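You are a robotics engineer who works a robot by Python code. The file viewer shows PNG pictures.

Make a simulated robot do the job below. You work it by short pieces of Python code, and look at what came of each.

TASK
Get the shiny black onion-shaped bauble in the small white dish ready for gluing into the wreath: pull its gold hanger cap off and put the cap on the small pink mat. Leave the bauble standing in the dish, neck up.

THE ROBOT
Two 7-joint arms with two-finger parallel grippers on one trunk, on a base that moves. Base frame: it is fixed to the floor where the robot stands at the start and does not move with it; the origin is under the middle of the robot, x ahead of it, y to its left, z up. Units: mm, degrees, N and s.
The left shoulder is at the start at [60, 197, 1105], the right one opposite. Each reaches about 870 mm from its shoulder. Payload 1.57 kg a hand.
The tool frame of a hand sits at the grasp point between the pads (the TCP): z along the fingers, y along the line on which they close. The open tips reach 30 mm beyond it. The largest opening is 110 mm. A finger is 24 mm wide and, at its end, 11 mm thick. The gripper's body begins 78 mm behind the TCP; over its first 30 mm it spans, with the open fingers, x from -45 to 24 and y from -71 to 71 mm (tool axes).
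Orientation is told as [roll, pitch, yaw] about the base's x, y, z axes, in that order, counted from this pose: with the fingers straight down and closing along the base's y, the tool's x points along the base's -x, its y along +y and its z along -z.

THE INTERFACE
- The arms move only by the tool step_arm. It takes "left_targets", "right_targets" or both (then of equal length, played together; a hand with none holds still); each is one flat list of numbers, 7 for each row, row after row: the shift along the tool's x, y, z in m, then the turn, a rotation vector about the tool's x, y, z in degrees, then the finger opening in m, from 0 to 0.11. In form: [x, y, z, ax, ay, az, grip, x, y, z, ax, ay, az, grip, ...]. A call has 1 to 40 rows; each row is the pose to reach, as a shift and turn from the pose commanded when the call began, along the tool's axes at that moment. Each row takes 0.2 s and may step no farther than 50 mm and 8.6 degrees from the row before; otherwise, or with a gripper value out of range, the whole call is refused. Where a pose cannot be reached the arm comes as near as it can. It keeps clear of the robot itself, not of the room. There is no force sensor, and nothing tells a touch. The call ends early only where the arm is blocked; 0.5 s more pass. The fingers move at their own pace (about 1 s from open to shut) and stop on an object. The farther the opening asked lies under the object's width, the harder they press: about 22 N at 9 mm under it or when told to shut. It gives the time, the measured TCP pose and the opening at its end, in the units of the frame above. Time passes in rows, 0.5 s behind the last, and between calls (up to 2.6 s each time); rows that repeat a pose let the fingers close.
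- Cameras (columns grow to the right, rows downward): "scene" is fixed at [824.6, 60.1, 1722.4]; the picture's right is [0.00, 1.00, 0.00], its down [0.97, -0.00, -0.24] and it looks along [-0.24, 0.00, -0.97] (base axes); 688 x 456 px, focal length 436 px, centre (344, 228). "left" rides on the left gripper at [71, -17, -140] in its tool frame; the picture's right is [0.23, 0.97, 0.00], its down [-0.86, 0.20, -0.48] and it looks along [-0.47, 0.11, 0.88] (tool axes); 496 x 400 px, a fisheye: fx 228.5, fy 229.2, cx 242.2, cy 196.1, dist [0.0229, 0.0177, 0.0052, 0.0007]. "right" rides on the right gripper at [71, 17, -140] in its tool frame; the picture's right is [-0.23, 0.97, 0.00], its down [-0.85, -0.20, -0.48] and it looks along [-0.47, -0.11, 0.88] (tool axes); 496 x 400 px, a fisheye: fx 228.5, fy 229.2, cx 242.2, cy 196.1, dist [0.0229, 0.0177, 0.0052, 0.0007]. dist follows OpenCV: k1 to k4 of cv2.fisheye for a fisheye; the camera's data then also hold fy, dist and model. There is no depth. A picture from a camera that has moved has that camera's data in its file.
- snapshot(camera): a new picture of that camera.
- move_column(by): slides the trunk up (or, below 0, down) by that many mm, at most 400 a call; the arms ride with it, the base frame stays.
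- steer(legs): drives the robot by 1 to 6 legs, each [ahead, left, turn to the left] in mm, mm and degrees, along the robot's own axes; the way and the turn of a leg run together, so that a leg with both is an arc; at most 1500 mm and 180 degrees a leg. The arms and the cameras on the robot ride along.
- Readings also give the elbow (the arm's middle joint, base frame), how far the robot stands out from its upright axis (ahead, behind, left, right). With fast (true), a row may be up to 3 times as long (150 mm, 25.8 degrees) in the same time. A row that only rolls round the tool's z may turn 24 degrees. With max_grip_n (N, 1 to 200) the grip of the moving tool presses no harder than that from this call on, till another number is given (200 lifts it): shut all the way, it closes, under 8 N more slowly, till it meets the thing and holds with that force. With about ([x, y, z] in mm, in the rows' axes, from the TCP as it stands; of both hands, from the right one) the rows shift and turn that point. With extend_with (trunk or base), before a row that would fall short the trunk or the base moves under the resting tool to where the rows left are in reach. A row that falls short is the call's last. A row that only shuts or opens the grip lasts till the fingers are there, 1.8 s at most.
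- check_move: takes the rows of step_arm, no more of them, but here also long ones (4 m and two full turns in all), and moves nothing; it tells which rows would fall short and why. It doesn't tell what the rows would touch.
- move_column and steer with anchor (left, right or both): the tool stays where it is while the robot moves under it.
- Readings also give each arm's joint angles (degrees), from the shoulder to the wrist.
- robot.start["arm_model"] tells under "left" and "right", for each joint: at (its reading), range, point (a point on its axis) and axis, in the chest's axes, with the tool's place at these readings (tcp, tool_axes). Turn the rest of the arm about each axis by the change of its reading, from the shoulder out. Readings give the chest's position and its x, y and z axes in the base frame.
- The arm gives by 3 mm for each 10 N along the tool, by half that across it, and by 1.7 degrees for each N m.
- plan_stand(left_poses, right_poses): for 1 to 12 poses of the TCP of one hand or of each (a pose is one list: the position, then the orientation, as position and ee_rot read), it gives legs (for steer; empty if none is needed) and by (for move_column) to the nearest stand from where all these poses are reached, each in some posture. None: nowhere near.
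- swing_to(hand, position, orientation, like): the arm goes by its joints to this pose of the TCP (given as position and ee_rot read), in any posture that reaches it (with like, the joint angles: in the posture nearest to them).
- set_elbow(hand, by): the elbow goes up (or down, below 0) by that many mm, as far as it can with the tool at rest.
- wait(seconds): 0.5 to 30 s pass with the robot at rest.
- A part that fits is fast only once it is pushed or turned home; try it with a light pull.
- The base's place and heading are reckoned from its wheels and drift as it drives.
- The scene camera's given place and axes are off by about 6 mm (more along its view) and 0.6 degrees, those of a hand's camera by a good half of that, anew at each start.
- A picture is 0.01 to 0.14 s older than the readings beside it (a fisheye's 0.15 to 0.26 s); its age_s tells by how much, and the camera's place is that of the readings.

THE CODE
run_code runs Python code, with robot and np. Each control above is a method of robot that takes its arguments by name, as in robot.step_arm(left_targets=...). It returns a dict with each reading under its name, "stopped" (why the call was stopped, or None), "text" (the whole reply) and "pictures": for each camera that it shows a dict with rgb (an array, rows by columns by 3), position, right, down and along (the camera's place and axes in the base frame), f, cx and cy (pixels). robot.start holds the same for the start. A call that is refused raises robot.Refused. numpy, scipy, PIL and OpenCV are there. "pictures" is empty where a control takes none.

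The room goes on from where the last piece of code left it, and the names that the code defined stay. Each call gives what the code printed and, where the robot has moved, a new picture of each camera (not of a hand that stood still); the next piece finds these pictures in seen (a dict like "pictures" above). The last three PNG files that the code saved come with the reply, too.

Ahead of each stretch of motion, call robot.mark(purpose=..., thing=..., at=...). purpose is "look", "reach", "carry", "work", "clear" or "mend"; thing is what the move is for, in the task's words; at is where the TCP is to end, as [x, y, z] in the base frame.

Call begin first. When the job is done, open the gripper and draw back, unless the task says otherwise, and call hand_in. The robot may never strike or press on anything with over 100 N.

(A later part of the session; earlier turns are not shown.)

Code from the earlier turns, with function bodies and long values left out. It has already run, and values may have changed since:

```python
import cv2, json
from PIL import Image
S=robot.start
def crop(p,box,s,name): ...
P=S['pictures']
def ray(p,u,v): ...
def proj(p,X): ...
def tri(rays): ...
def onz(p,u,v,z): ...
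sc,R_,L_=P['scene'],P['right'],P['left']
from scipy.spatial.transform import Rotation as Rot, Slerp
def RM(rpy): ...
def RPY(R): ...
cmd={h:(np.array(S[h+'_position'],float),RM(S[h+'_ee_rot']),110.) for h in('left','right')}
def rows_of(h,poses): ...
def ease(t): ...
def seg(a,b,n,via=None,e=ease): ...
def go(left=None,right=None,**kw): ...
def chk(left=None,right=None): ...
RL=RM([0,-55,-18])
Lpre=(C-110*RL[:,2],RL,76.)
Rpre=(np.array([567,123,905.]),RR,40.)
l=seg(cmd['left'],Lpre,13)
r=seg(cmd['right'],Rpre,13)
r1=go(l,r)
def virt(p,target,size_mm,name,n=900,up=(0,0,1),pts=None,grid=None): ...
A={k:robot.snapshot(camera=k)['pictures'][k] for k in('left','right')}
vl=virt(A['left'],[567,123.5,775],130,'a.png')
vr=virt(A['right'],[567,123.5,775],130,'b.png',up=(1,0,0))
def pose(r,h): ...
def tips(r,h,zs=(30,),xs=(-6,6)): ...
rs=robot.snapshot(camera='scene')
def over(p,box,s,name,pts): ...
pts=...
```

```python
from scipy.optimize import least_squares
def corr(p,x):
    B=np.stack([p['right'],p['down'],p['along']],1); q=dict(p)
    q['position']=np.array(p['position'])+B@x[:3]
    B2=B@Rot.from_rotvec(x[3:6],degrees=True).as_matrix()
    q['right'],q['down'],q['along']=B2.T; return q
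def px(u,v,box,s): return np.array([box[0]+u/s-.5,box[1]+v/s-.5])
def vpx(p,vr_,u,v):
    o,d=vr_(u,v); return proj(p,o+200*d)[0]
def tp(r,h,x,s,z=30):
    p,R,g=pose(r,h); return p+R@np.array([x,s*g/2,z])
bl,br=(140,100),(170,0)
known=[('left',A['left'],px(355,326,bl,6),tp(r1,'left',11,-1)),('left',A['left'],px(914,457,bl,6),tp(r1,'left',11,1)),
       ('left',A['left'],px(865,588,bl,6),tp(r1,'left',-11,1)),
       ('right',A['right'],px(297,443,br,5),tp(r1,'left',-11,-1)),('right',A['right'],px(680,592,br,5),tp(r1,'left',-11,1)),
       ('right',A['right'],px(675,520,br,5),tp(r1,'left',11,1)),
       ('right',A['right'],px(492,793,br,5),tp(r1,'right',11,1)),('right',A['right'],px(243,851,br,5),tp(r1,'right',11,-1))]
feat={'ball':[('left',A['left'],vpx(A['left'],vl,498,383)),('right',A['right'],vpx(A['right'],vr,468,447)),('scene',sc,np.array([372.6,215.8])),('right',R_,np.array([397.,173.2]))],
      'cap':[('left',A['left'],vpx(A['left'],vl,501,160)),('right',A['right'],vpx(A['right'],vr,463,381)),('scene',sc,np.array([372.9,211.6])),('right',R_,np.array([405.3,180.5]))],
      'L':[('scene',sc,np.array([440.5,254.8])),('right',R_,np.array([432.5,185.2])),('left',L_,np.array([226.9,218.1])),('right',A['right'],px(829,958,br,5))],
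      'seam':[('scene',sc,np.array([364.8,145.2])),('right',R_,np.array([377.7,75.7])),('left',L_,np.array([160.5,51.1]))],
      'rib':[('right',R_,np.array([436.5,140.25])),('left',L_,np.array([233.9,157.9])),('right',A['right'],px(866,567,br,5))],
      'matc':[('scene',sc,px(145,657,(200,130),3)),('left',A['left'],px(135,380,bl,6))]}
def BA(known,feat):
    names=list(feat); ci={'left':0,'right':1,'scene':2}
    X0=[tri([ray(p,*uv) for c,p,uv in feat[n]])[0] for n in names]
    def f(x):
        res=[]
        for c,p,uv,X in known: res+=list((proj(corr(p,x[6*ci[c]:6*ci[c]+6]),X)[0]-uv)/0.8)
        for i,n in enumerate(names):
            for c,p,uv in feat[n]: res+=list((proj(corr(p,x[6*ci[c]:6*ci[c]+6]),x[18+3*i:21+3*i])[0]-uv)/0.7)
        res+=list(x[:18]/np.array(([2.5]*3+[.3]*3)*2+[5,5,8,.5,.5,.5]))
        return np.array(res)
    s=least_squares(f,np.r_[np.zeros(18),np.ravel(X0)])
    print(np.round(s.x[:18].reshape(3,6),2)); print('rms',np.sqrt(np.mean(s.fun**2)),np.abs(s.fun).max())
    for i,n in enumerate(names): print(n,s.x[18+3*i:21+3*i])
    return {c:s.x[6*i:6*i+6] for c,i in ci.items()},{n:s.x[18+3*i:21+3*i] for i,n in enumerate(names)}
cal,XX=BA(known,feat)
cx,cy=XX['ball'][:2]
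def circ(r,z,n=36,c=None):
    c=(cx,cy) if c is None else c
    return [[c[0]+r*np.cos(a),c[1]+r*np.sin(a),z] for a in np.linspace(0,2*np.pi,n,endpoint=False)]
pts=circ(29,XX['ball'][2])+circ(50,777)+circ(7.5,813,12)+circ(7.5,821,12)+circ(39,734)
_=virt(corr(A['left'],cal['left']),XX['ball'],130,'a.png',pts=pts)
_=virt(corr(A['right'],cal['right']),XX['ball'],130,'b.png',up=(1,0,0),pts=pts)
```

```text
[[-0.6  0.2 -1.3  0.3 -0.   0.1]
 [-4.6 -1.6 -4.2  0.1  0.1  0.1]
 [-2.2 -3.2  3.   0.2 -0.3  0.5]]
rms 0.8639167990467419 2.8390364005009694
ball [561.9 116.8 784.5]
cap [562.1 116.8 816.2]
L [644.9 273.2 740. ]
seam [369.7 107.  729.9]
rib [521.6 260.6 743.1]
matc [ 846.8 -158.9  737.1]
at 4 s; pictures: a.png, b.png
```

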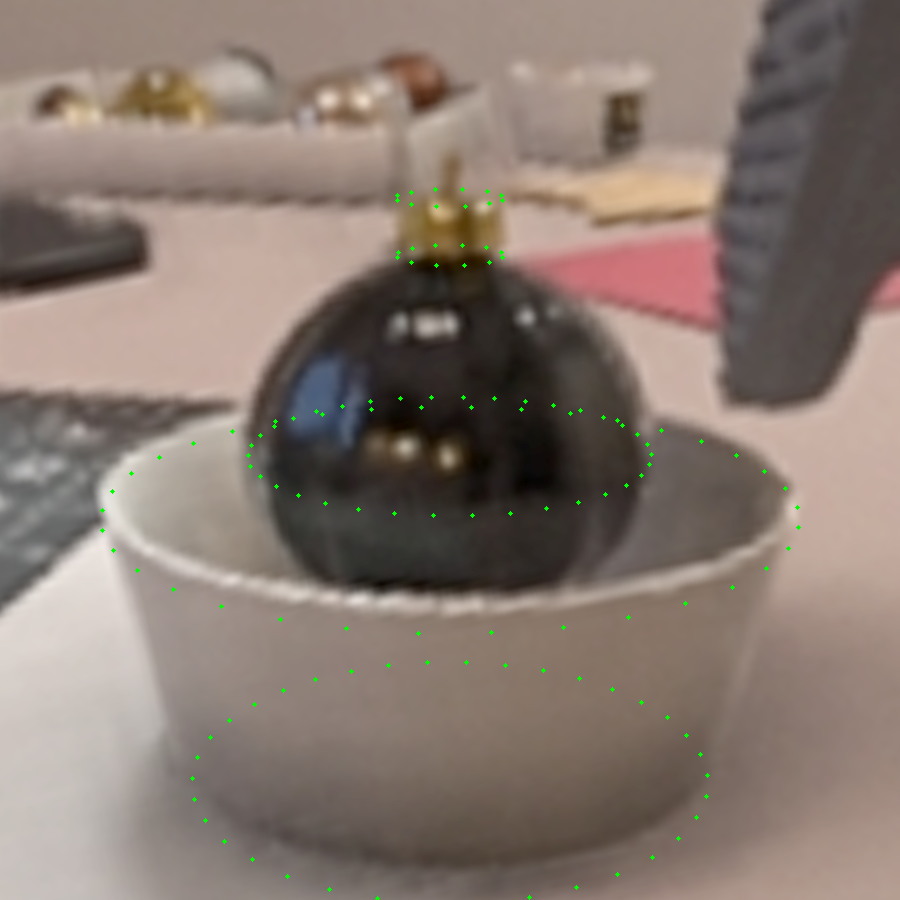

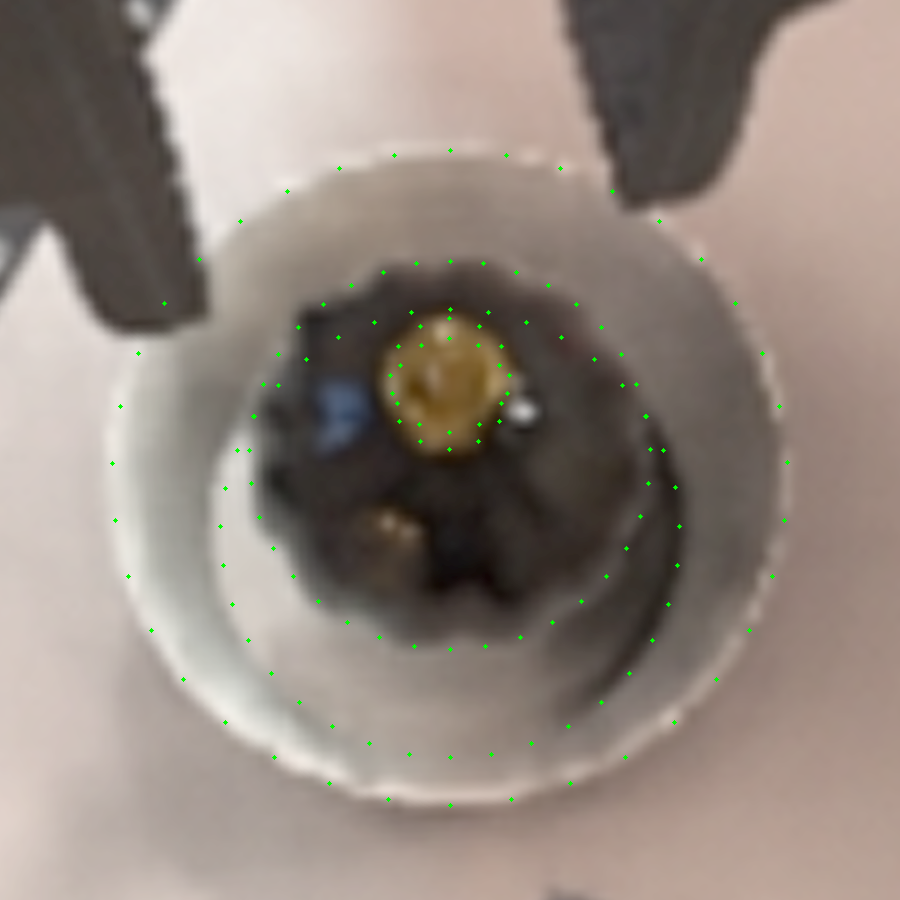

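```python
np.set_printoptions(precision=2,suppress=True)
for h in('left','right'):
    for nm,r,p in(('start',S,P[h]),('r1',r1,r1['pictures'].get(h)),('snap',r1,A[h])):
        if p is None: continue
        t,R,g=pose(r,h); print(h,nm,R.T@(p['position']-t),R.T@p['along']*100,R.T@p['right']*100,p['age_s'])
print(robot.snapshot(camera='left').keys())
print(cmd['left'][0],cmd['right'][0])
```

```text
left start [  70.46  -16.2  -139.12] [-46.24  10.86  88.  ] [22.52 97.43 -0.19] 0.186
left snap [  71.61  -16.57 -138.48] [-46.59  10.76  87.82] [22.75 97.38  0.13] 0.174
right start [  70.49   15.7  -141.45] [-46.85 -10.83  87.68] [-22.7   97.39  -0.11] 0.194
right snap [  70.48   17.21 -140.05] [-46.43 -10.75  87.92] [-22.97  97.32  -0.24] 0.215
dict_keys(['stopped', 'text', 'taken', 'pictures'])
[481.3  151.34 836.09] [567. 123. 905.]
at 4 s; pictures: none, as the robot has not moved
```

```python
C=XX['ball'].copy(); CAP=XX['cap'].copy()
pl,Rl,_=pose(r1,'left'); pr,Rr,_=pose(r1,'right')
Lg=C-21*RL[:,2]-5*RL[:,0]
offL=cmd['left'][0]-pl; offR=cmd['right'][0]-pr
print(Lg,offL,offR)
RR=RM([0,0,0])
L2=(Lg-32*RL[:,2]+offL,RL,67.)
R2=(np.array([CAP[0],CAP[1],872.])+offR,RR,32.)
l=seg(cmd['left'],L2,6); r=seg(cmd['right'],R2,6)
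chk(l,r)
chk(l+[(Lg+offL,RL,67.)],r+[(np.array([CAP[0],CAP[1],844.])+offR,RR,32.)])
```

```text
[548.25 121.26 800.65] [ 2.2  -0.66 -1.91] [ 0.  -0.3 -3. ]
every row is in reach
every row is in reach
at 4 s; pictures: scene
```

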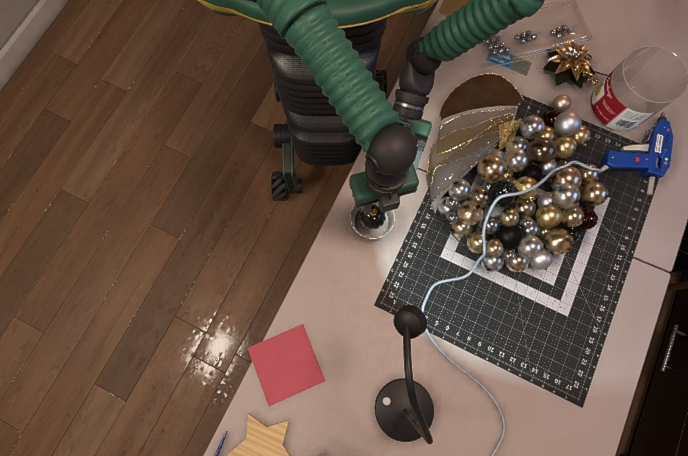

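```python
robot.mark(purpose="reach",thing="black onion-shaped bauble (left hand) and its gold hanger cap (right hand)",at=[float(x) for x in Lg])
r2=go(l,r)
B={k:robot.snapshot(camera=k)['pictures'][k] for k in('left','right')}
def alltips(r): 
    return tips(r,'left',(30,),(-11,0,11))+tips(r,'left',(10,),(-12,12))+tips(r,'right',(30,),(-11,0,11))+tips(r,'right',(10,),(-12,12))
pts=circ(29,C[2])+circ(50,779.5)+circ(7.7,812.5,12)+circ(7.7,820.5,12)+alltips(r2)
vl=virt(corr(B['left'],cal['left']),C+[0,0,15],130,'a.png',pts=pts)
vr=virt(corr(B['right'],cal['right']),C+[0,0,15],130,'b.png',up=(1,0,0),pts=pts)
```

```text
time: 5.5
left_position: [525.5, 129.4, 819.0]
left_ee_rot: [-0.7, -54.9, -17.4]
left_opening: 66.8
left_joint angles: [37.3, 62.3, 37.2, 133.6, -7.1, -52.4, -42.0]
left_elbow: [302.2, 354.2, 1221.6]
right_position: [562.7, 115.8, 872.2]
right_ee_rot: [0.0, -0.2, 0.0]
right_opening: 31.6
right_joint angles: [-28.2, 62.7, 8.5, 52.5, -8.5, 65.0, 35.7]
right_elbow: [319.1, -54.1, 1211.9]
left joints allow a turn about the tool's z of: [190.0, -200.0]
right joints allow a turn about the tool's z of: [0.0, -220.0]
trunk travel left (down, up): [-600.0, 390.0]
robot x, y, heading: [-0.9, 0.2, 0.3]
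stands out: [613.0, 310.0, 429.0, 290.0]
chest position: [3.5, 1.1, 1102.5]
chest axes: [[1.0, 0.0, -0.0028], [0.0, 1.0, -0.0015], [0.0028, 0.0015, 1.0]]
at 5 s; pictures: scene, right, left, a.png, b.png
```

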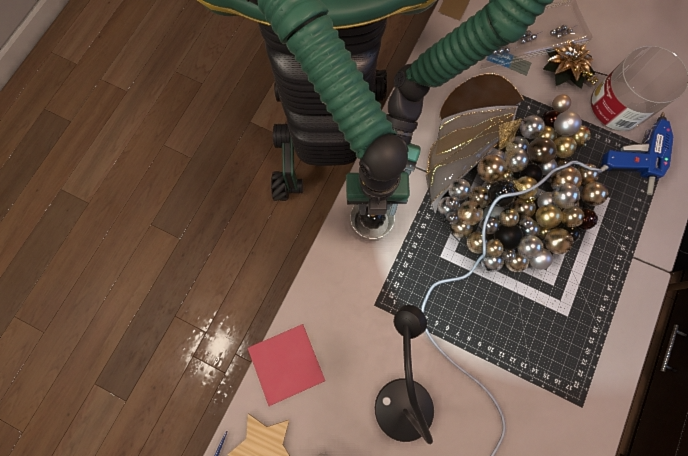

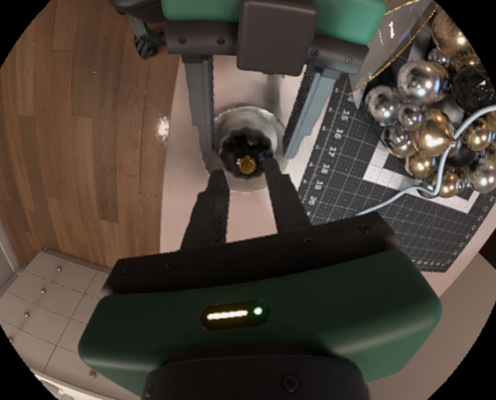

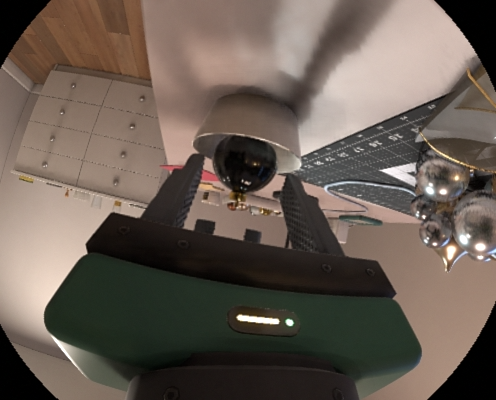

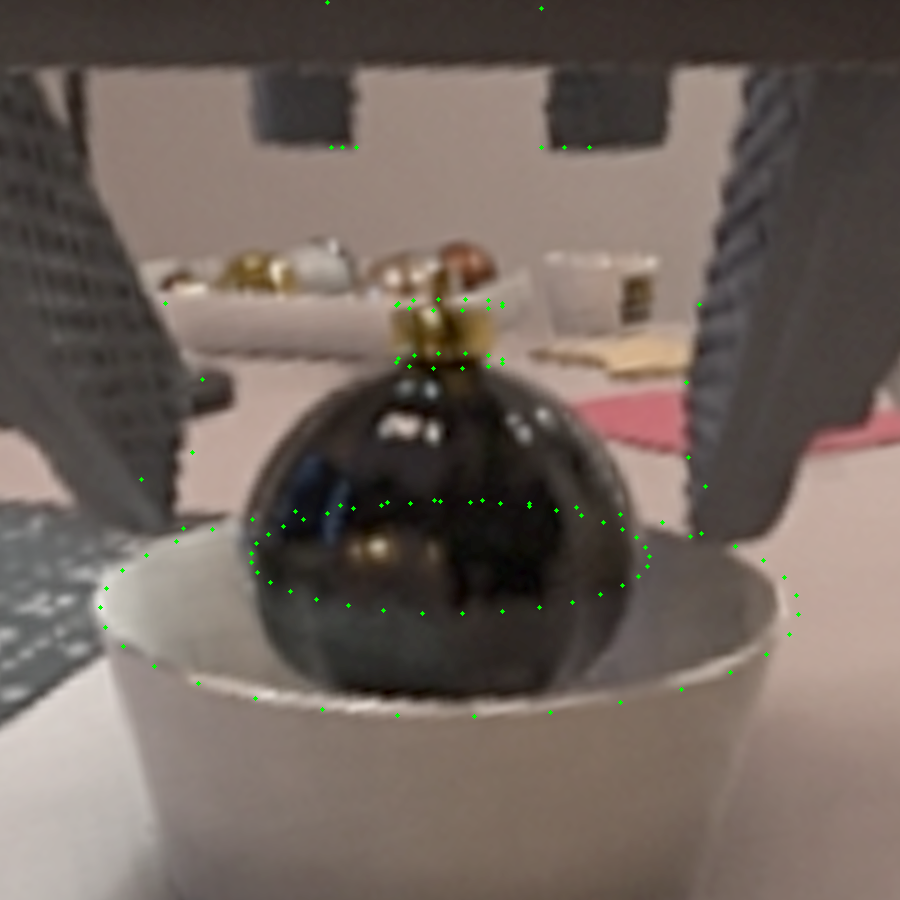

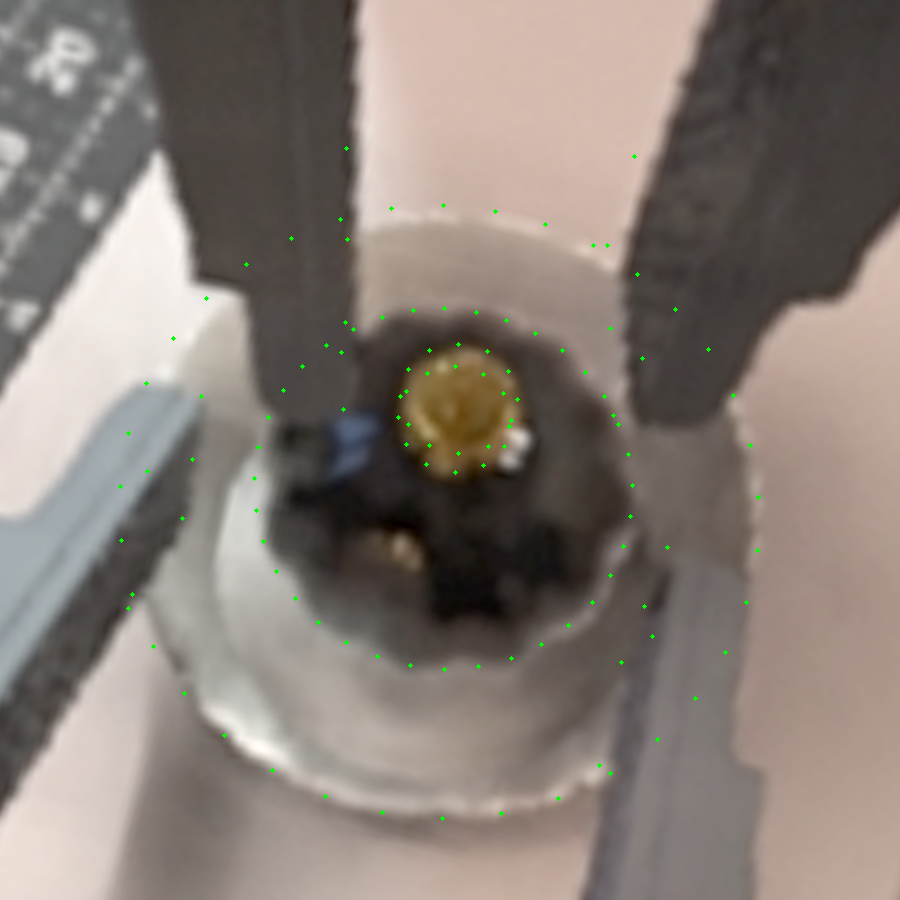

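```python
robot.mark(purpose="reach",thing="black onion-shaped bauble",at=[float(x) for x in Lg])
L3=(cmd['left'][0]+31*RL[:,2],RL,67.)
l=seg(cmd['left'],L3,5)+[L3,(L3[0],RL,0.)]
r3=go(left=l,max_grip_n=18)
B3={k:robot.snapshot(camera=k)['pictures'][k] for k in('left','right')}
pts=circ(29,C[2])+circ(50,779.5)+circ(7.7,812.5,12)+circ(7.7,820.5,12)+alltips(r3)
vl=virt(corr(B3['left'],cal['left']),C+[0,0,15],130,'a.png',pts=pts)
vr=virt(corr(B3['right'],cal['right']),C+[0,0,15],130,'b.png',up=(1,0,0),pts=pts)
```

```text
time: 7.8
left_position: [548.7, 120.5, 799.6]
left_ee_rot: [0.1, -54.7, -17.9]
left_opening: 57.4
left_joint angles: [34.2, 66.5, 36.7, 127.2, -6.0, -50.9, -43.2]
left_elbow: [318.6, 345.4, 1202.9]
right_position: [562.6, 115.8, 872.5]
right_ee_rot: [0.0, -0.3, 0.0]
right_opening: 31.6
right_joint angles: [-28.2, 62.9, 8.4, 52.6, -8.6, 64.7, 35.7]
right_elbow: [313.7, -54.2, 1217.6]
left joints allow a turn about the tool's z of: [190.0, -190.0]
trunk travel left (down, up): [-600.0, 390.0]
robot x, y, heading: [-0.9, 0.2, 0.3]
stands out: [613.0, 310.0, 421.0, 290.0]
chest position: [2.9, 1.1, 1104.1]
chest axes: [[1.0, 0.0, -0.0025], [0.0, 1.0, -0.0015], [0.0025, 0.0015, 1.0]]
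at 8 s; pictures: scene, left, a.png, b.png
```

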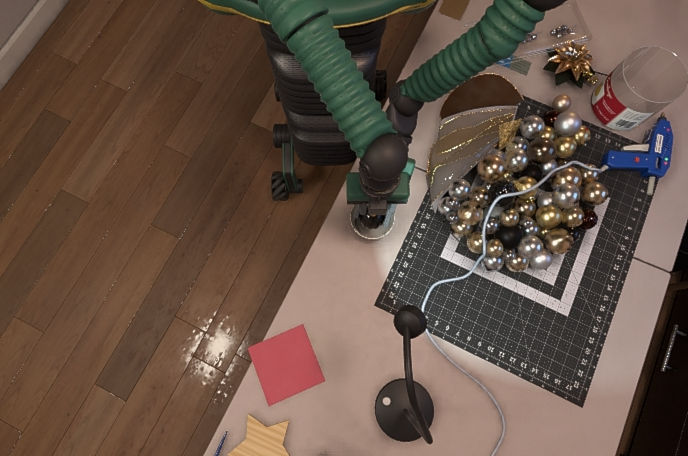

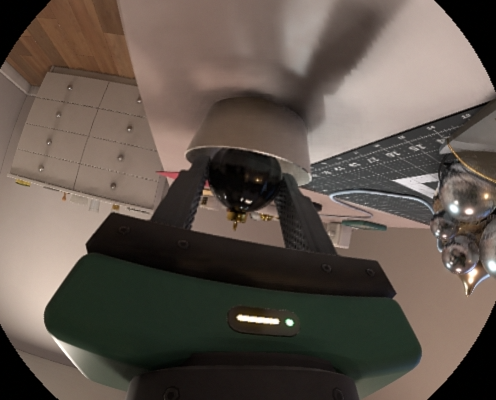

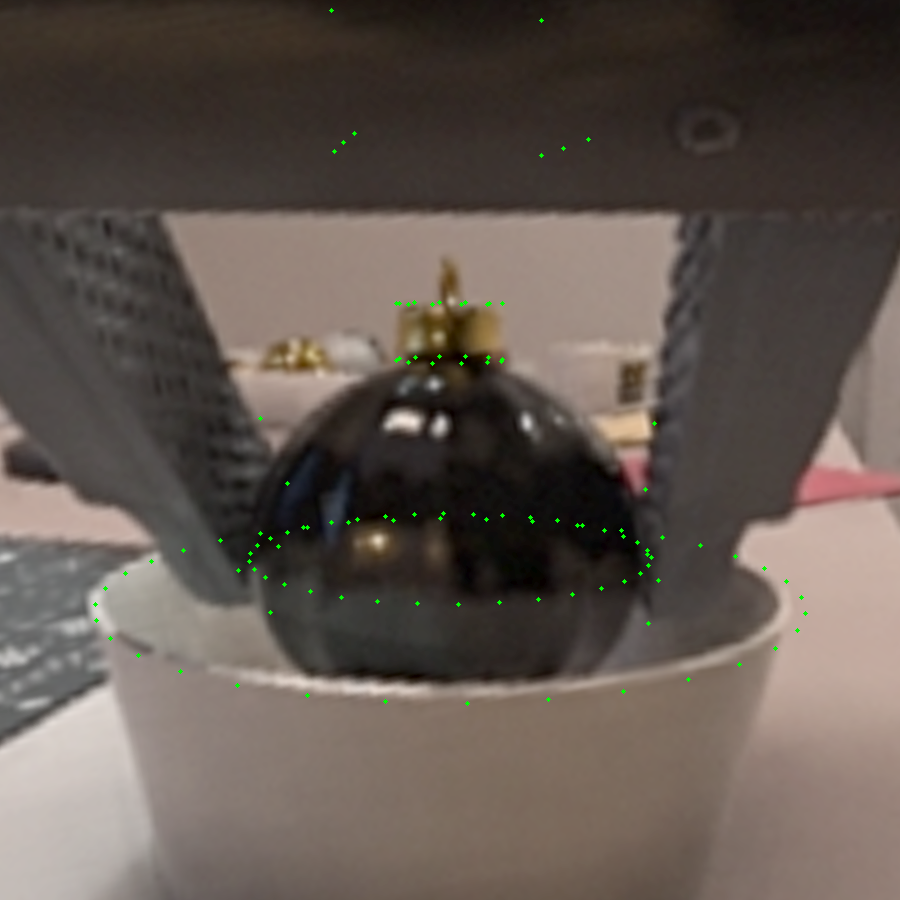

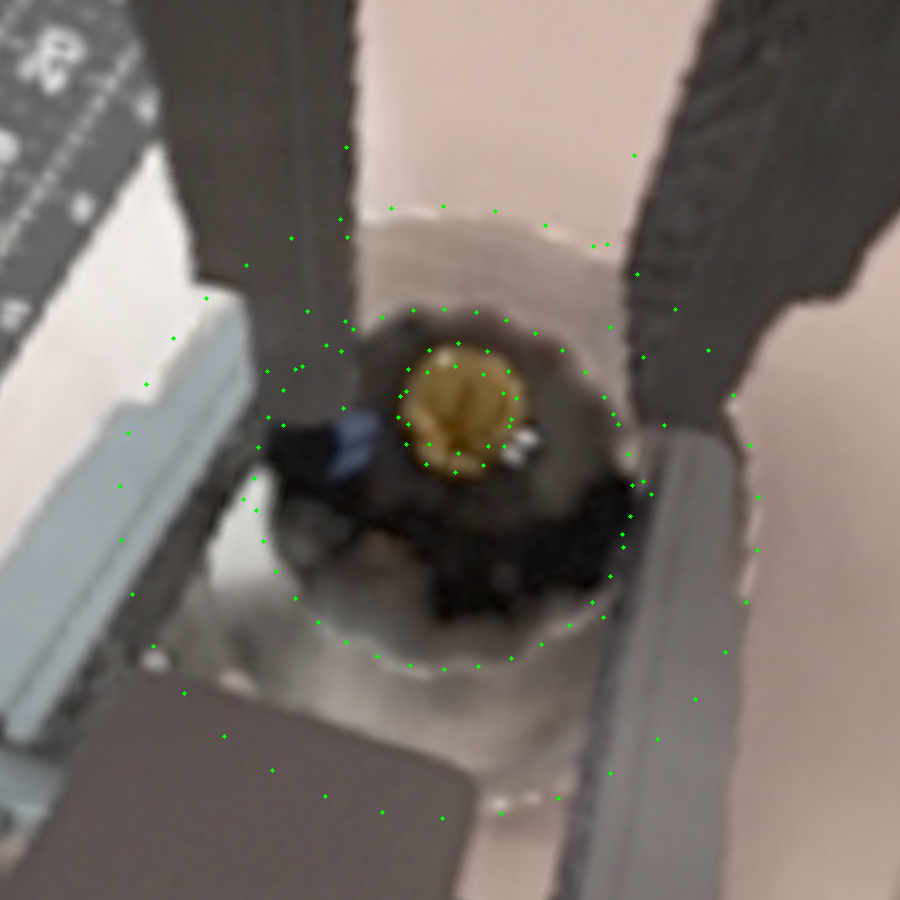

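```python
robot.mark(purpose="reach",thing="gold hanger cap",at=[562.3,115.9,844.0])
R3=(cmd['right'][0]+np.array([-0.3,0,-28.0]),RR,26.)
r4=go(right=seg(cmd['right'],R3,5))
B4={k:robot.snapshot(camera=k)['pictures'][k] for k in('left','right')}
pts=circ(7.7,812.5,12)+circ(7.7,820.5,12)+tips(r4,'right',(30,),(-11,0,11))
vl=virt(corr(B4['left'],cal['left']),CAP,70,'a.png',pts=pts)
vr=virt(corr(B4['right'],cal['right']),CAP,70,'b.png',up=(1,0,0),pts=pts)
```

```text
time: 9.1
left_position: [548.4, 120.3, 799.5]
left_ee_rot: [0.0, -54.7, -17.8]
left_opening: 57.4
left_joint angles: [34.2, 66.7, 36.6, 127.1, -6.2, -51.0, -43.2]
left_elbow: [318.6, 345.4, 1202.9]
right_position: [561.1, 115.7, 842.6]
right_ee_rot: [-0.1, -0.2, 0.0]
right_opening: 25.8
right_joint angles: [-27.5, 66.2, 10.5, 51.9, -11.1, 62.5, 36.9]
right_elbow: [322.8, -53.5, 1201.9]
right joints allow a turn about the tool's z of: [0.0, -220.0]
trunk travel left (down, up): [-600.0, 390.0]
robot x, y, heading: [-0.9, 0.2, 0.3]
stands out: [614.0, 310.0, 421.0, 290.0]
chest position: [1.8, 1.7, 1105.8]
chest axes: [[1.0, 0.0, -0.0025], [0.0, 1.0, -0.0015], [0.0025, 0.0015, 1.0]]
at 9 s; pictures: scene, right, a.png, b.png
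```

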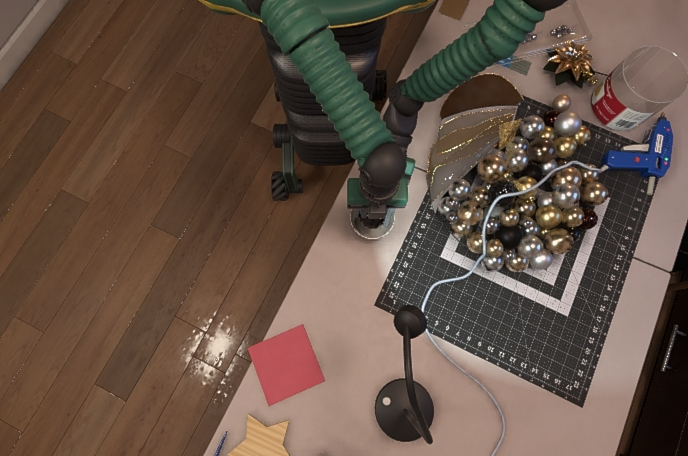

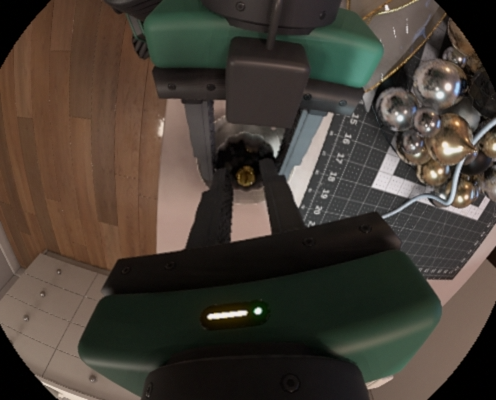

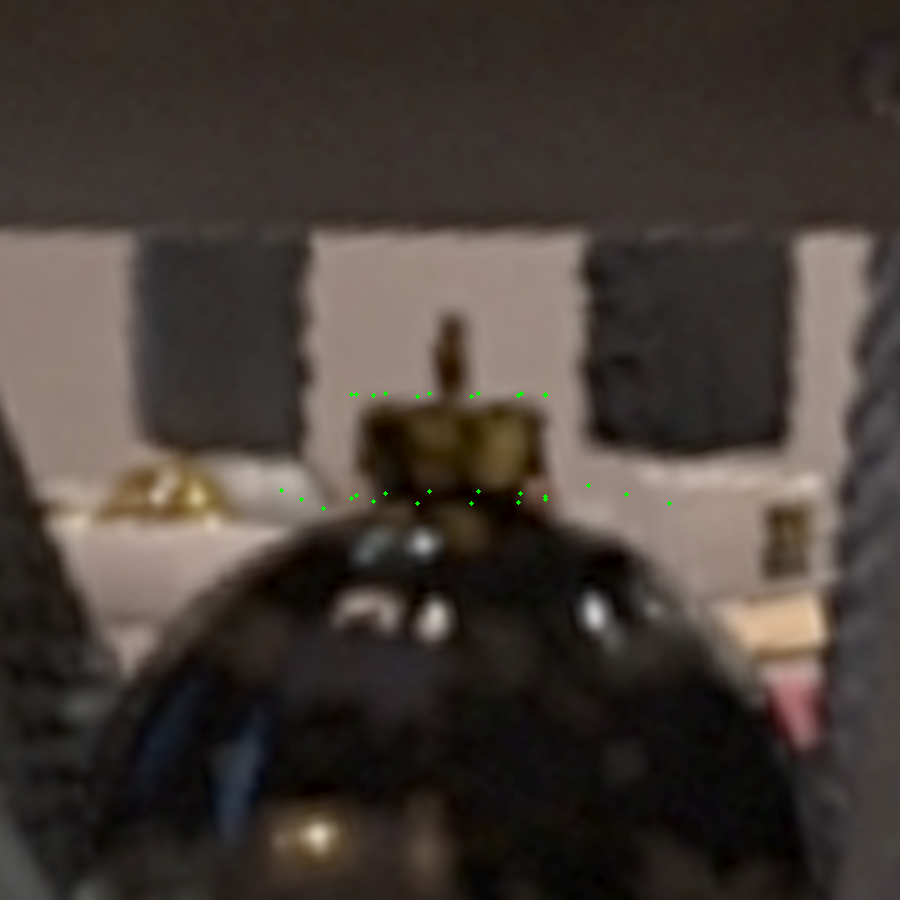

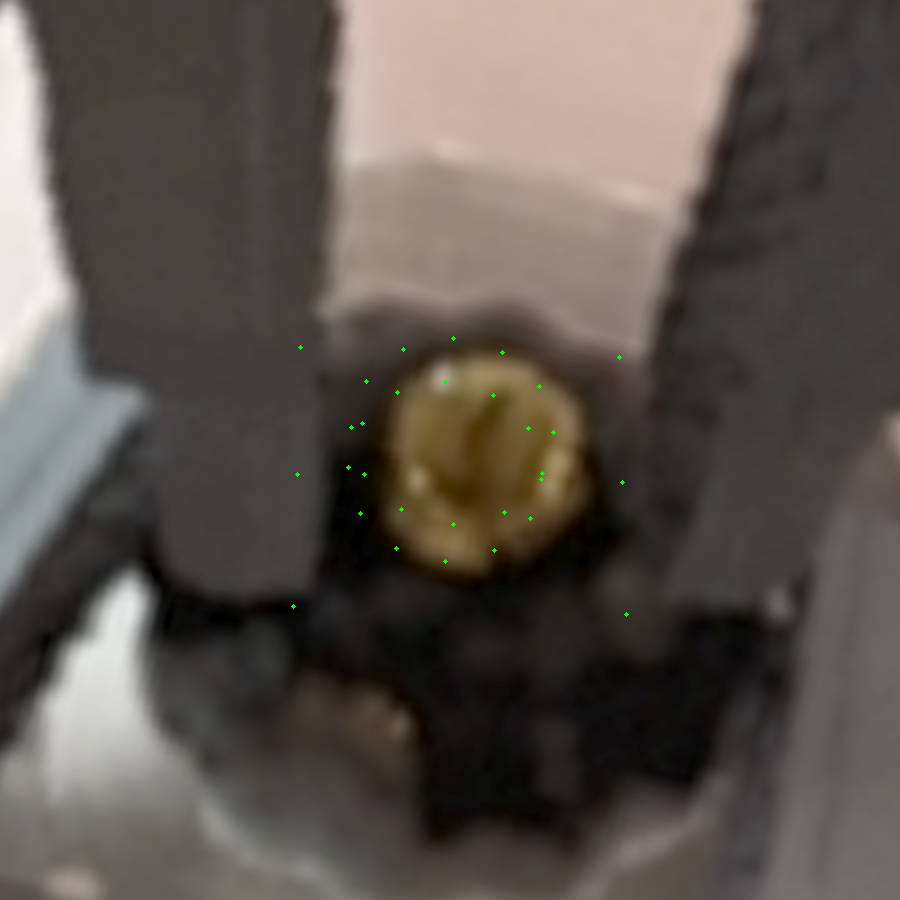

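```python
R4=(cmd['right'][0]+np.array([0,0,-2.7]),RR,26.)
r5=go(right=[R4,R4,(R4[0],RR,0.)],max_grip_n=20)
B5={k:robot.snapshot(camera=k)['pictures'][k] for k in('left','right')}
vl=virt(corr(B5['left'],cal['left']),CAP,70,'a.png')
vr=virt(corr(B5['right'],cal['right']),CAP,70,'b.png',up=(1,0,0))
```

```text
time: 10.3
left_position: [548.3, 120.1, 799.5]
left_ee_rot: [-0.2, -54.8, -17.7]
left_opening: 57.4
left_joint angles: [34.2, 66.7, 36.6, 127.1, -6.2, -50.9, -43.2]
left_elbow: [316.9, 345.7, 1204.3]
right_position: [562.3, 115.1, 841.4]
right_ee_rot: [-0.1, -0.1, 0.0]
right_opening: 13.7
right_joint angles: [-27.6, 66.6, 10.5, 51.5, -11.1, 62.5, 36.9]
right_elbow: [323.5, -53.6, 1197.7]
right joints allow a turn about the tool's z of: [0.0, -220.0]
trunk travel left (down, up): [-600.0, 390.0]
robot x, y, heading: [-0.9, 0.2, 0.3]
stands out: [614.0, 310.0, 421.0, 290.0]
chest position: [1.6, 1.5, 1105.8]
chest axes: [[1.0, 0.0, -0.0023], [0.0, 1.0, -0.0014], [0.0023, 0.0014, 1.0]]
at 10 s; pictures: scene, right, a.png, b.png
```

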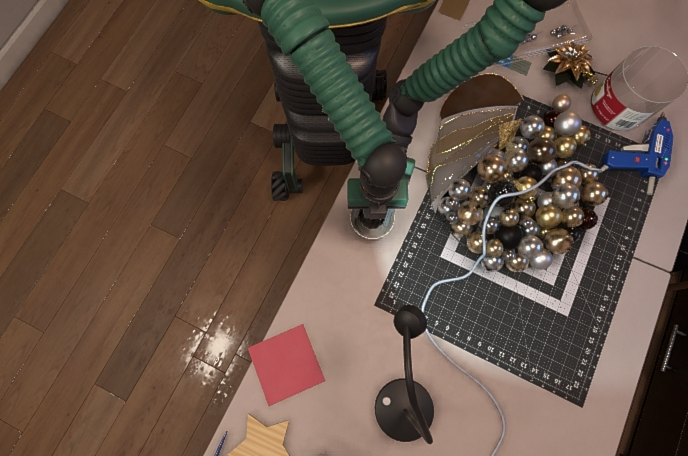

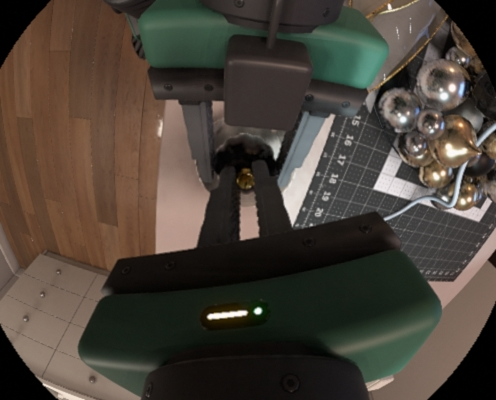

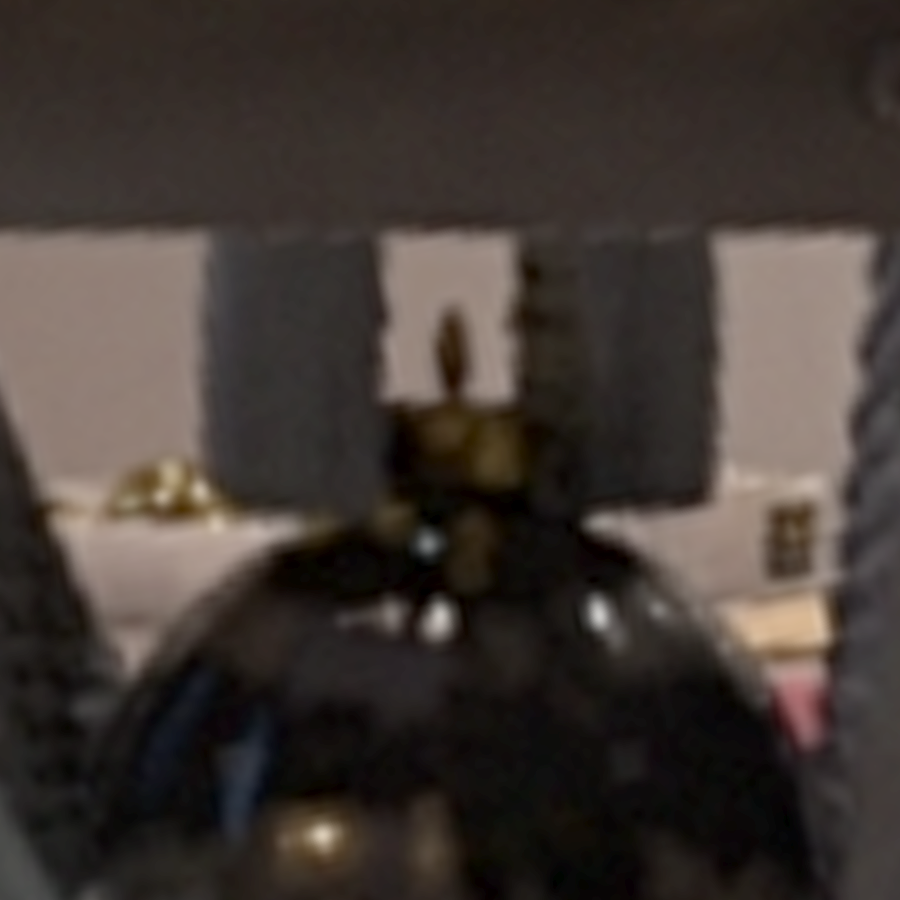

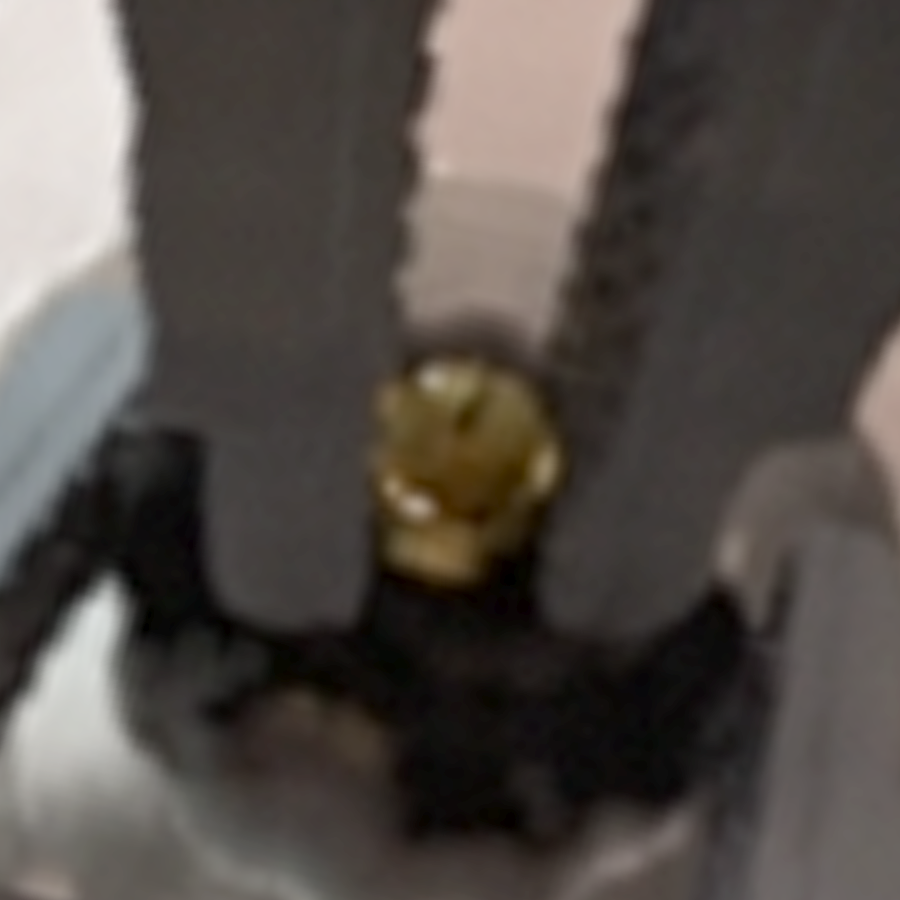

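```python
robot.mark(purpose="work",thing="gold hanger cap: pull it off the bauble",at=[562.3,115.1,857.0])
R5=(cmd['right'][0]+np.array([0,0,16.]),RR,0.)
r6=go(right=seg(cmd['right'],R5,7))
B6={k:robot.snapshot(camera=k)['pictures'][k] for k in('left','right')}
vl=virt(corr(B6['left'],cal['left']),CAP,70,'a.png')
vr=virt(corr(B6['right'],cal['right']),CAP,70,'b.png',up=(1,0,0))
```

```text
time: 12.6
left_position: [548.4, 120.2, 799.5]
left_ee_rot: [-0.2, -54.8, -17.7]
left_opening: 57.4
left_joint angles: [34.3, 66.7, 36.6, 127.1, -6.2, -50.9, -43.2]
left_elbow: [316.9, 345.7, 1204.3]
right_position: [561.2, 115.5, 855.7]
right_ee_rot: [-0.3, -0.2, -0.1]
right_opening: 13.4
right_joint angles: [-27.5, 64.8, 10.5, 52.2, -10.9, 63.7, 36.9]
right_elbow: [317.2, -58.8, 1206.4]
right joints allow a turn about the tool's z of: [0.0, -220.0]
trunk travel left (down, up): [-600.0, 390.0]
robot x, y, heading: [-0.9, 0.2, 0.3]
stands out: [613.0, 310.0, 422.0, 290.0]
chest position: [1.8, 1.5, 1105.8]
chest axes: [[1.0, 0.0, -0.0024], [0.0, 1.0, -0.0014], [0.0024, 0.0014, 1.0]]
at 13 s; pictures: scene, right, a.png, b.png
```

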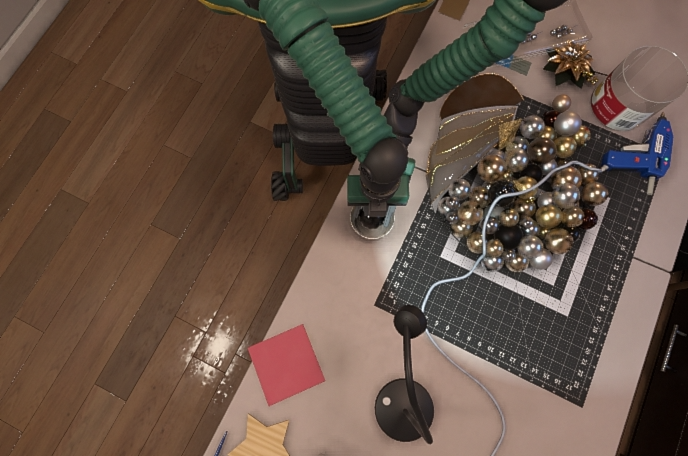

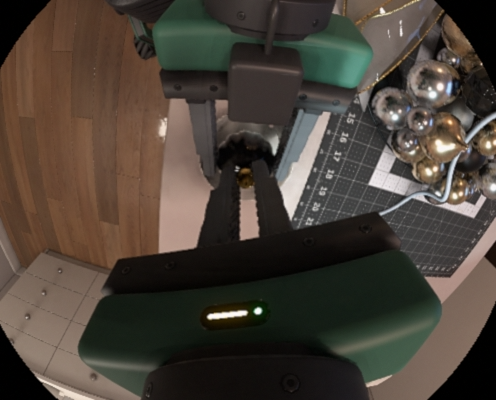

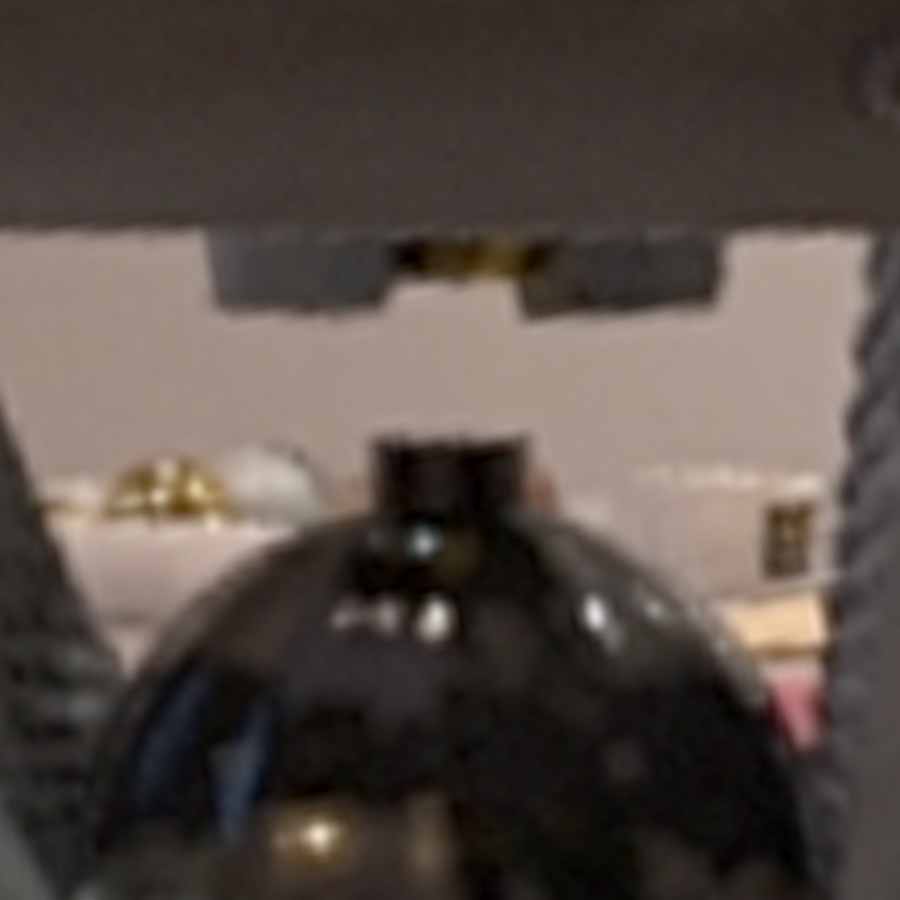

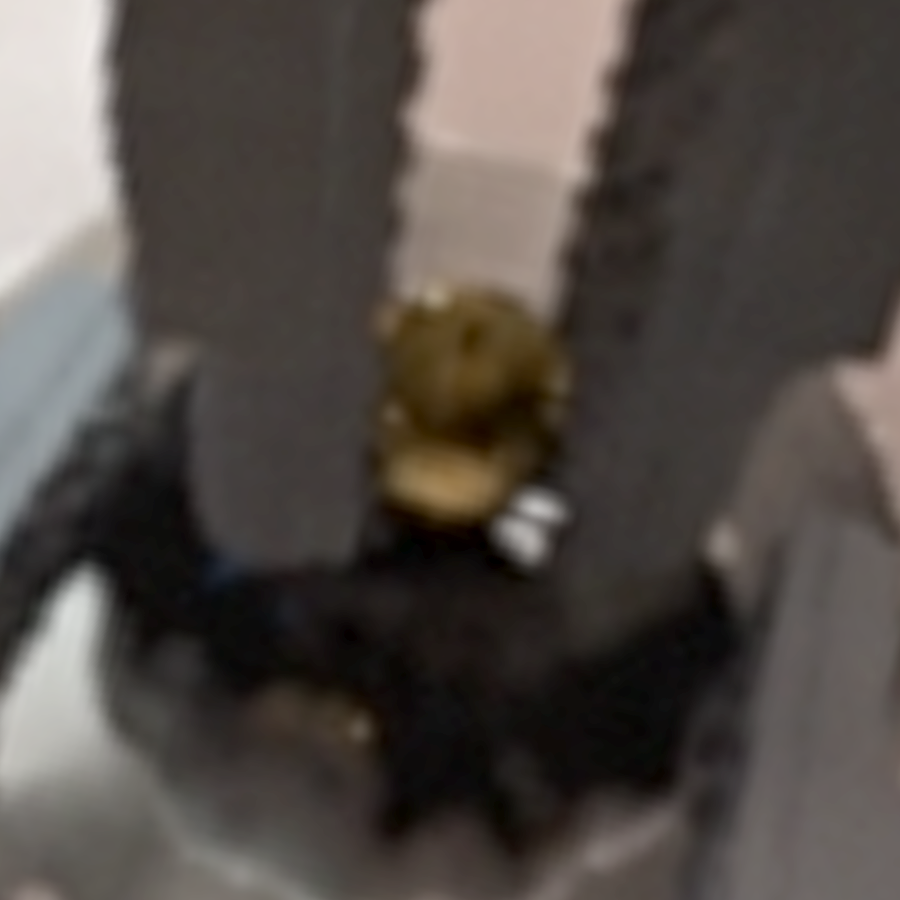

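```python
scc=corr(sc,cal['scene'])
m=np.array([onz(scc,200+u/3-.5,130+v/3-.5,738.5) for u,v in[(145,657),(310,582),(375,752),(207,828)]]); MAT=m.mean(0)
print(m,MAT)
print('lamp',[onz(scc,410,321,z) for z in(950,1050,1150)])
print('edge',onz(scc,364.8,145.2,735),onz(scc,201,455,735),onz(scc,436,1,735))
print(robot.plan_stand(right_poses=[[float(MAT[0]),float(MAT[1]),770.,0,0,0],[float(MAT[0]),float(MAT[1]),860.,0,0,0]])['text'])
D=np.array([310,-172,0.])
foot=[np.array([x,y,0.])+s*D for s in(0,1) for x,y in [(310,yy) for yy in range(-290,291,58)]+[(xx,290) for xx in range(-100,311,58)]]
foot+=[np.array([310,290,0.])+s*D for s in np.linspace(0,1,8)]
over(corr(R_,cal['right']),(150,0,450,260),4,'a.png',foot)
over(scc,(200,0,500,330),3,'b.png',foot)
RL2=RM([0,-35,-18])
La=(cmd['left'][0]-55*RL[:,2],RL,76.)
Lb=(np.array([450,195,905.]),RL2,76.)
Rb=(np.array([560,55,900.]),RR,0.)
chk([La,Lb],[(cmd['right'][0]+[0,0,30],RR,0.),Rb])
chk(right=[Rb,(np.array([MAT[0],MAT[1],768.])-D,RR,0.)])
```

```text
[[ 847.05 -158.14  738.5 ]
 [ 794.92  -39.1   738.5 ]
 [ 913.75    8.91  738.5 ]
 [ 963.55 -109.29  738.5 ]] [879.82 -74.4  738.5 ]
lamp [array([797.9 , 167.11, 950.  ]), array([ 800.87,  152.93, 1050.  ]), array([ 803.85,  138.75, 1150.  ])]
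edge [370.4  106.11 735.  ] [1058.87 -246.54  735.  ] [-43.06 304.36 735.  ]
legs: [[450.0, -150.0, 0.0]]
by: 0.0
every row is in reach
every row is in reach
at 13 s; pictures: scene, a.png, b.png
```

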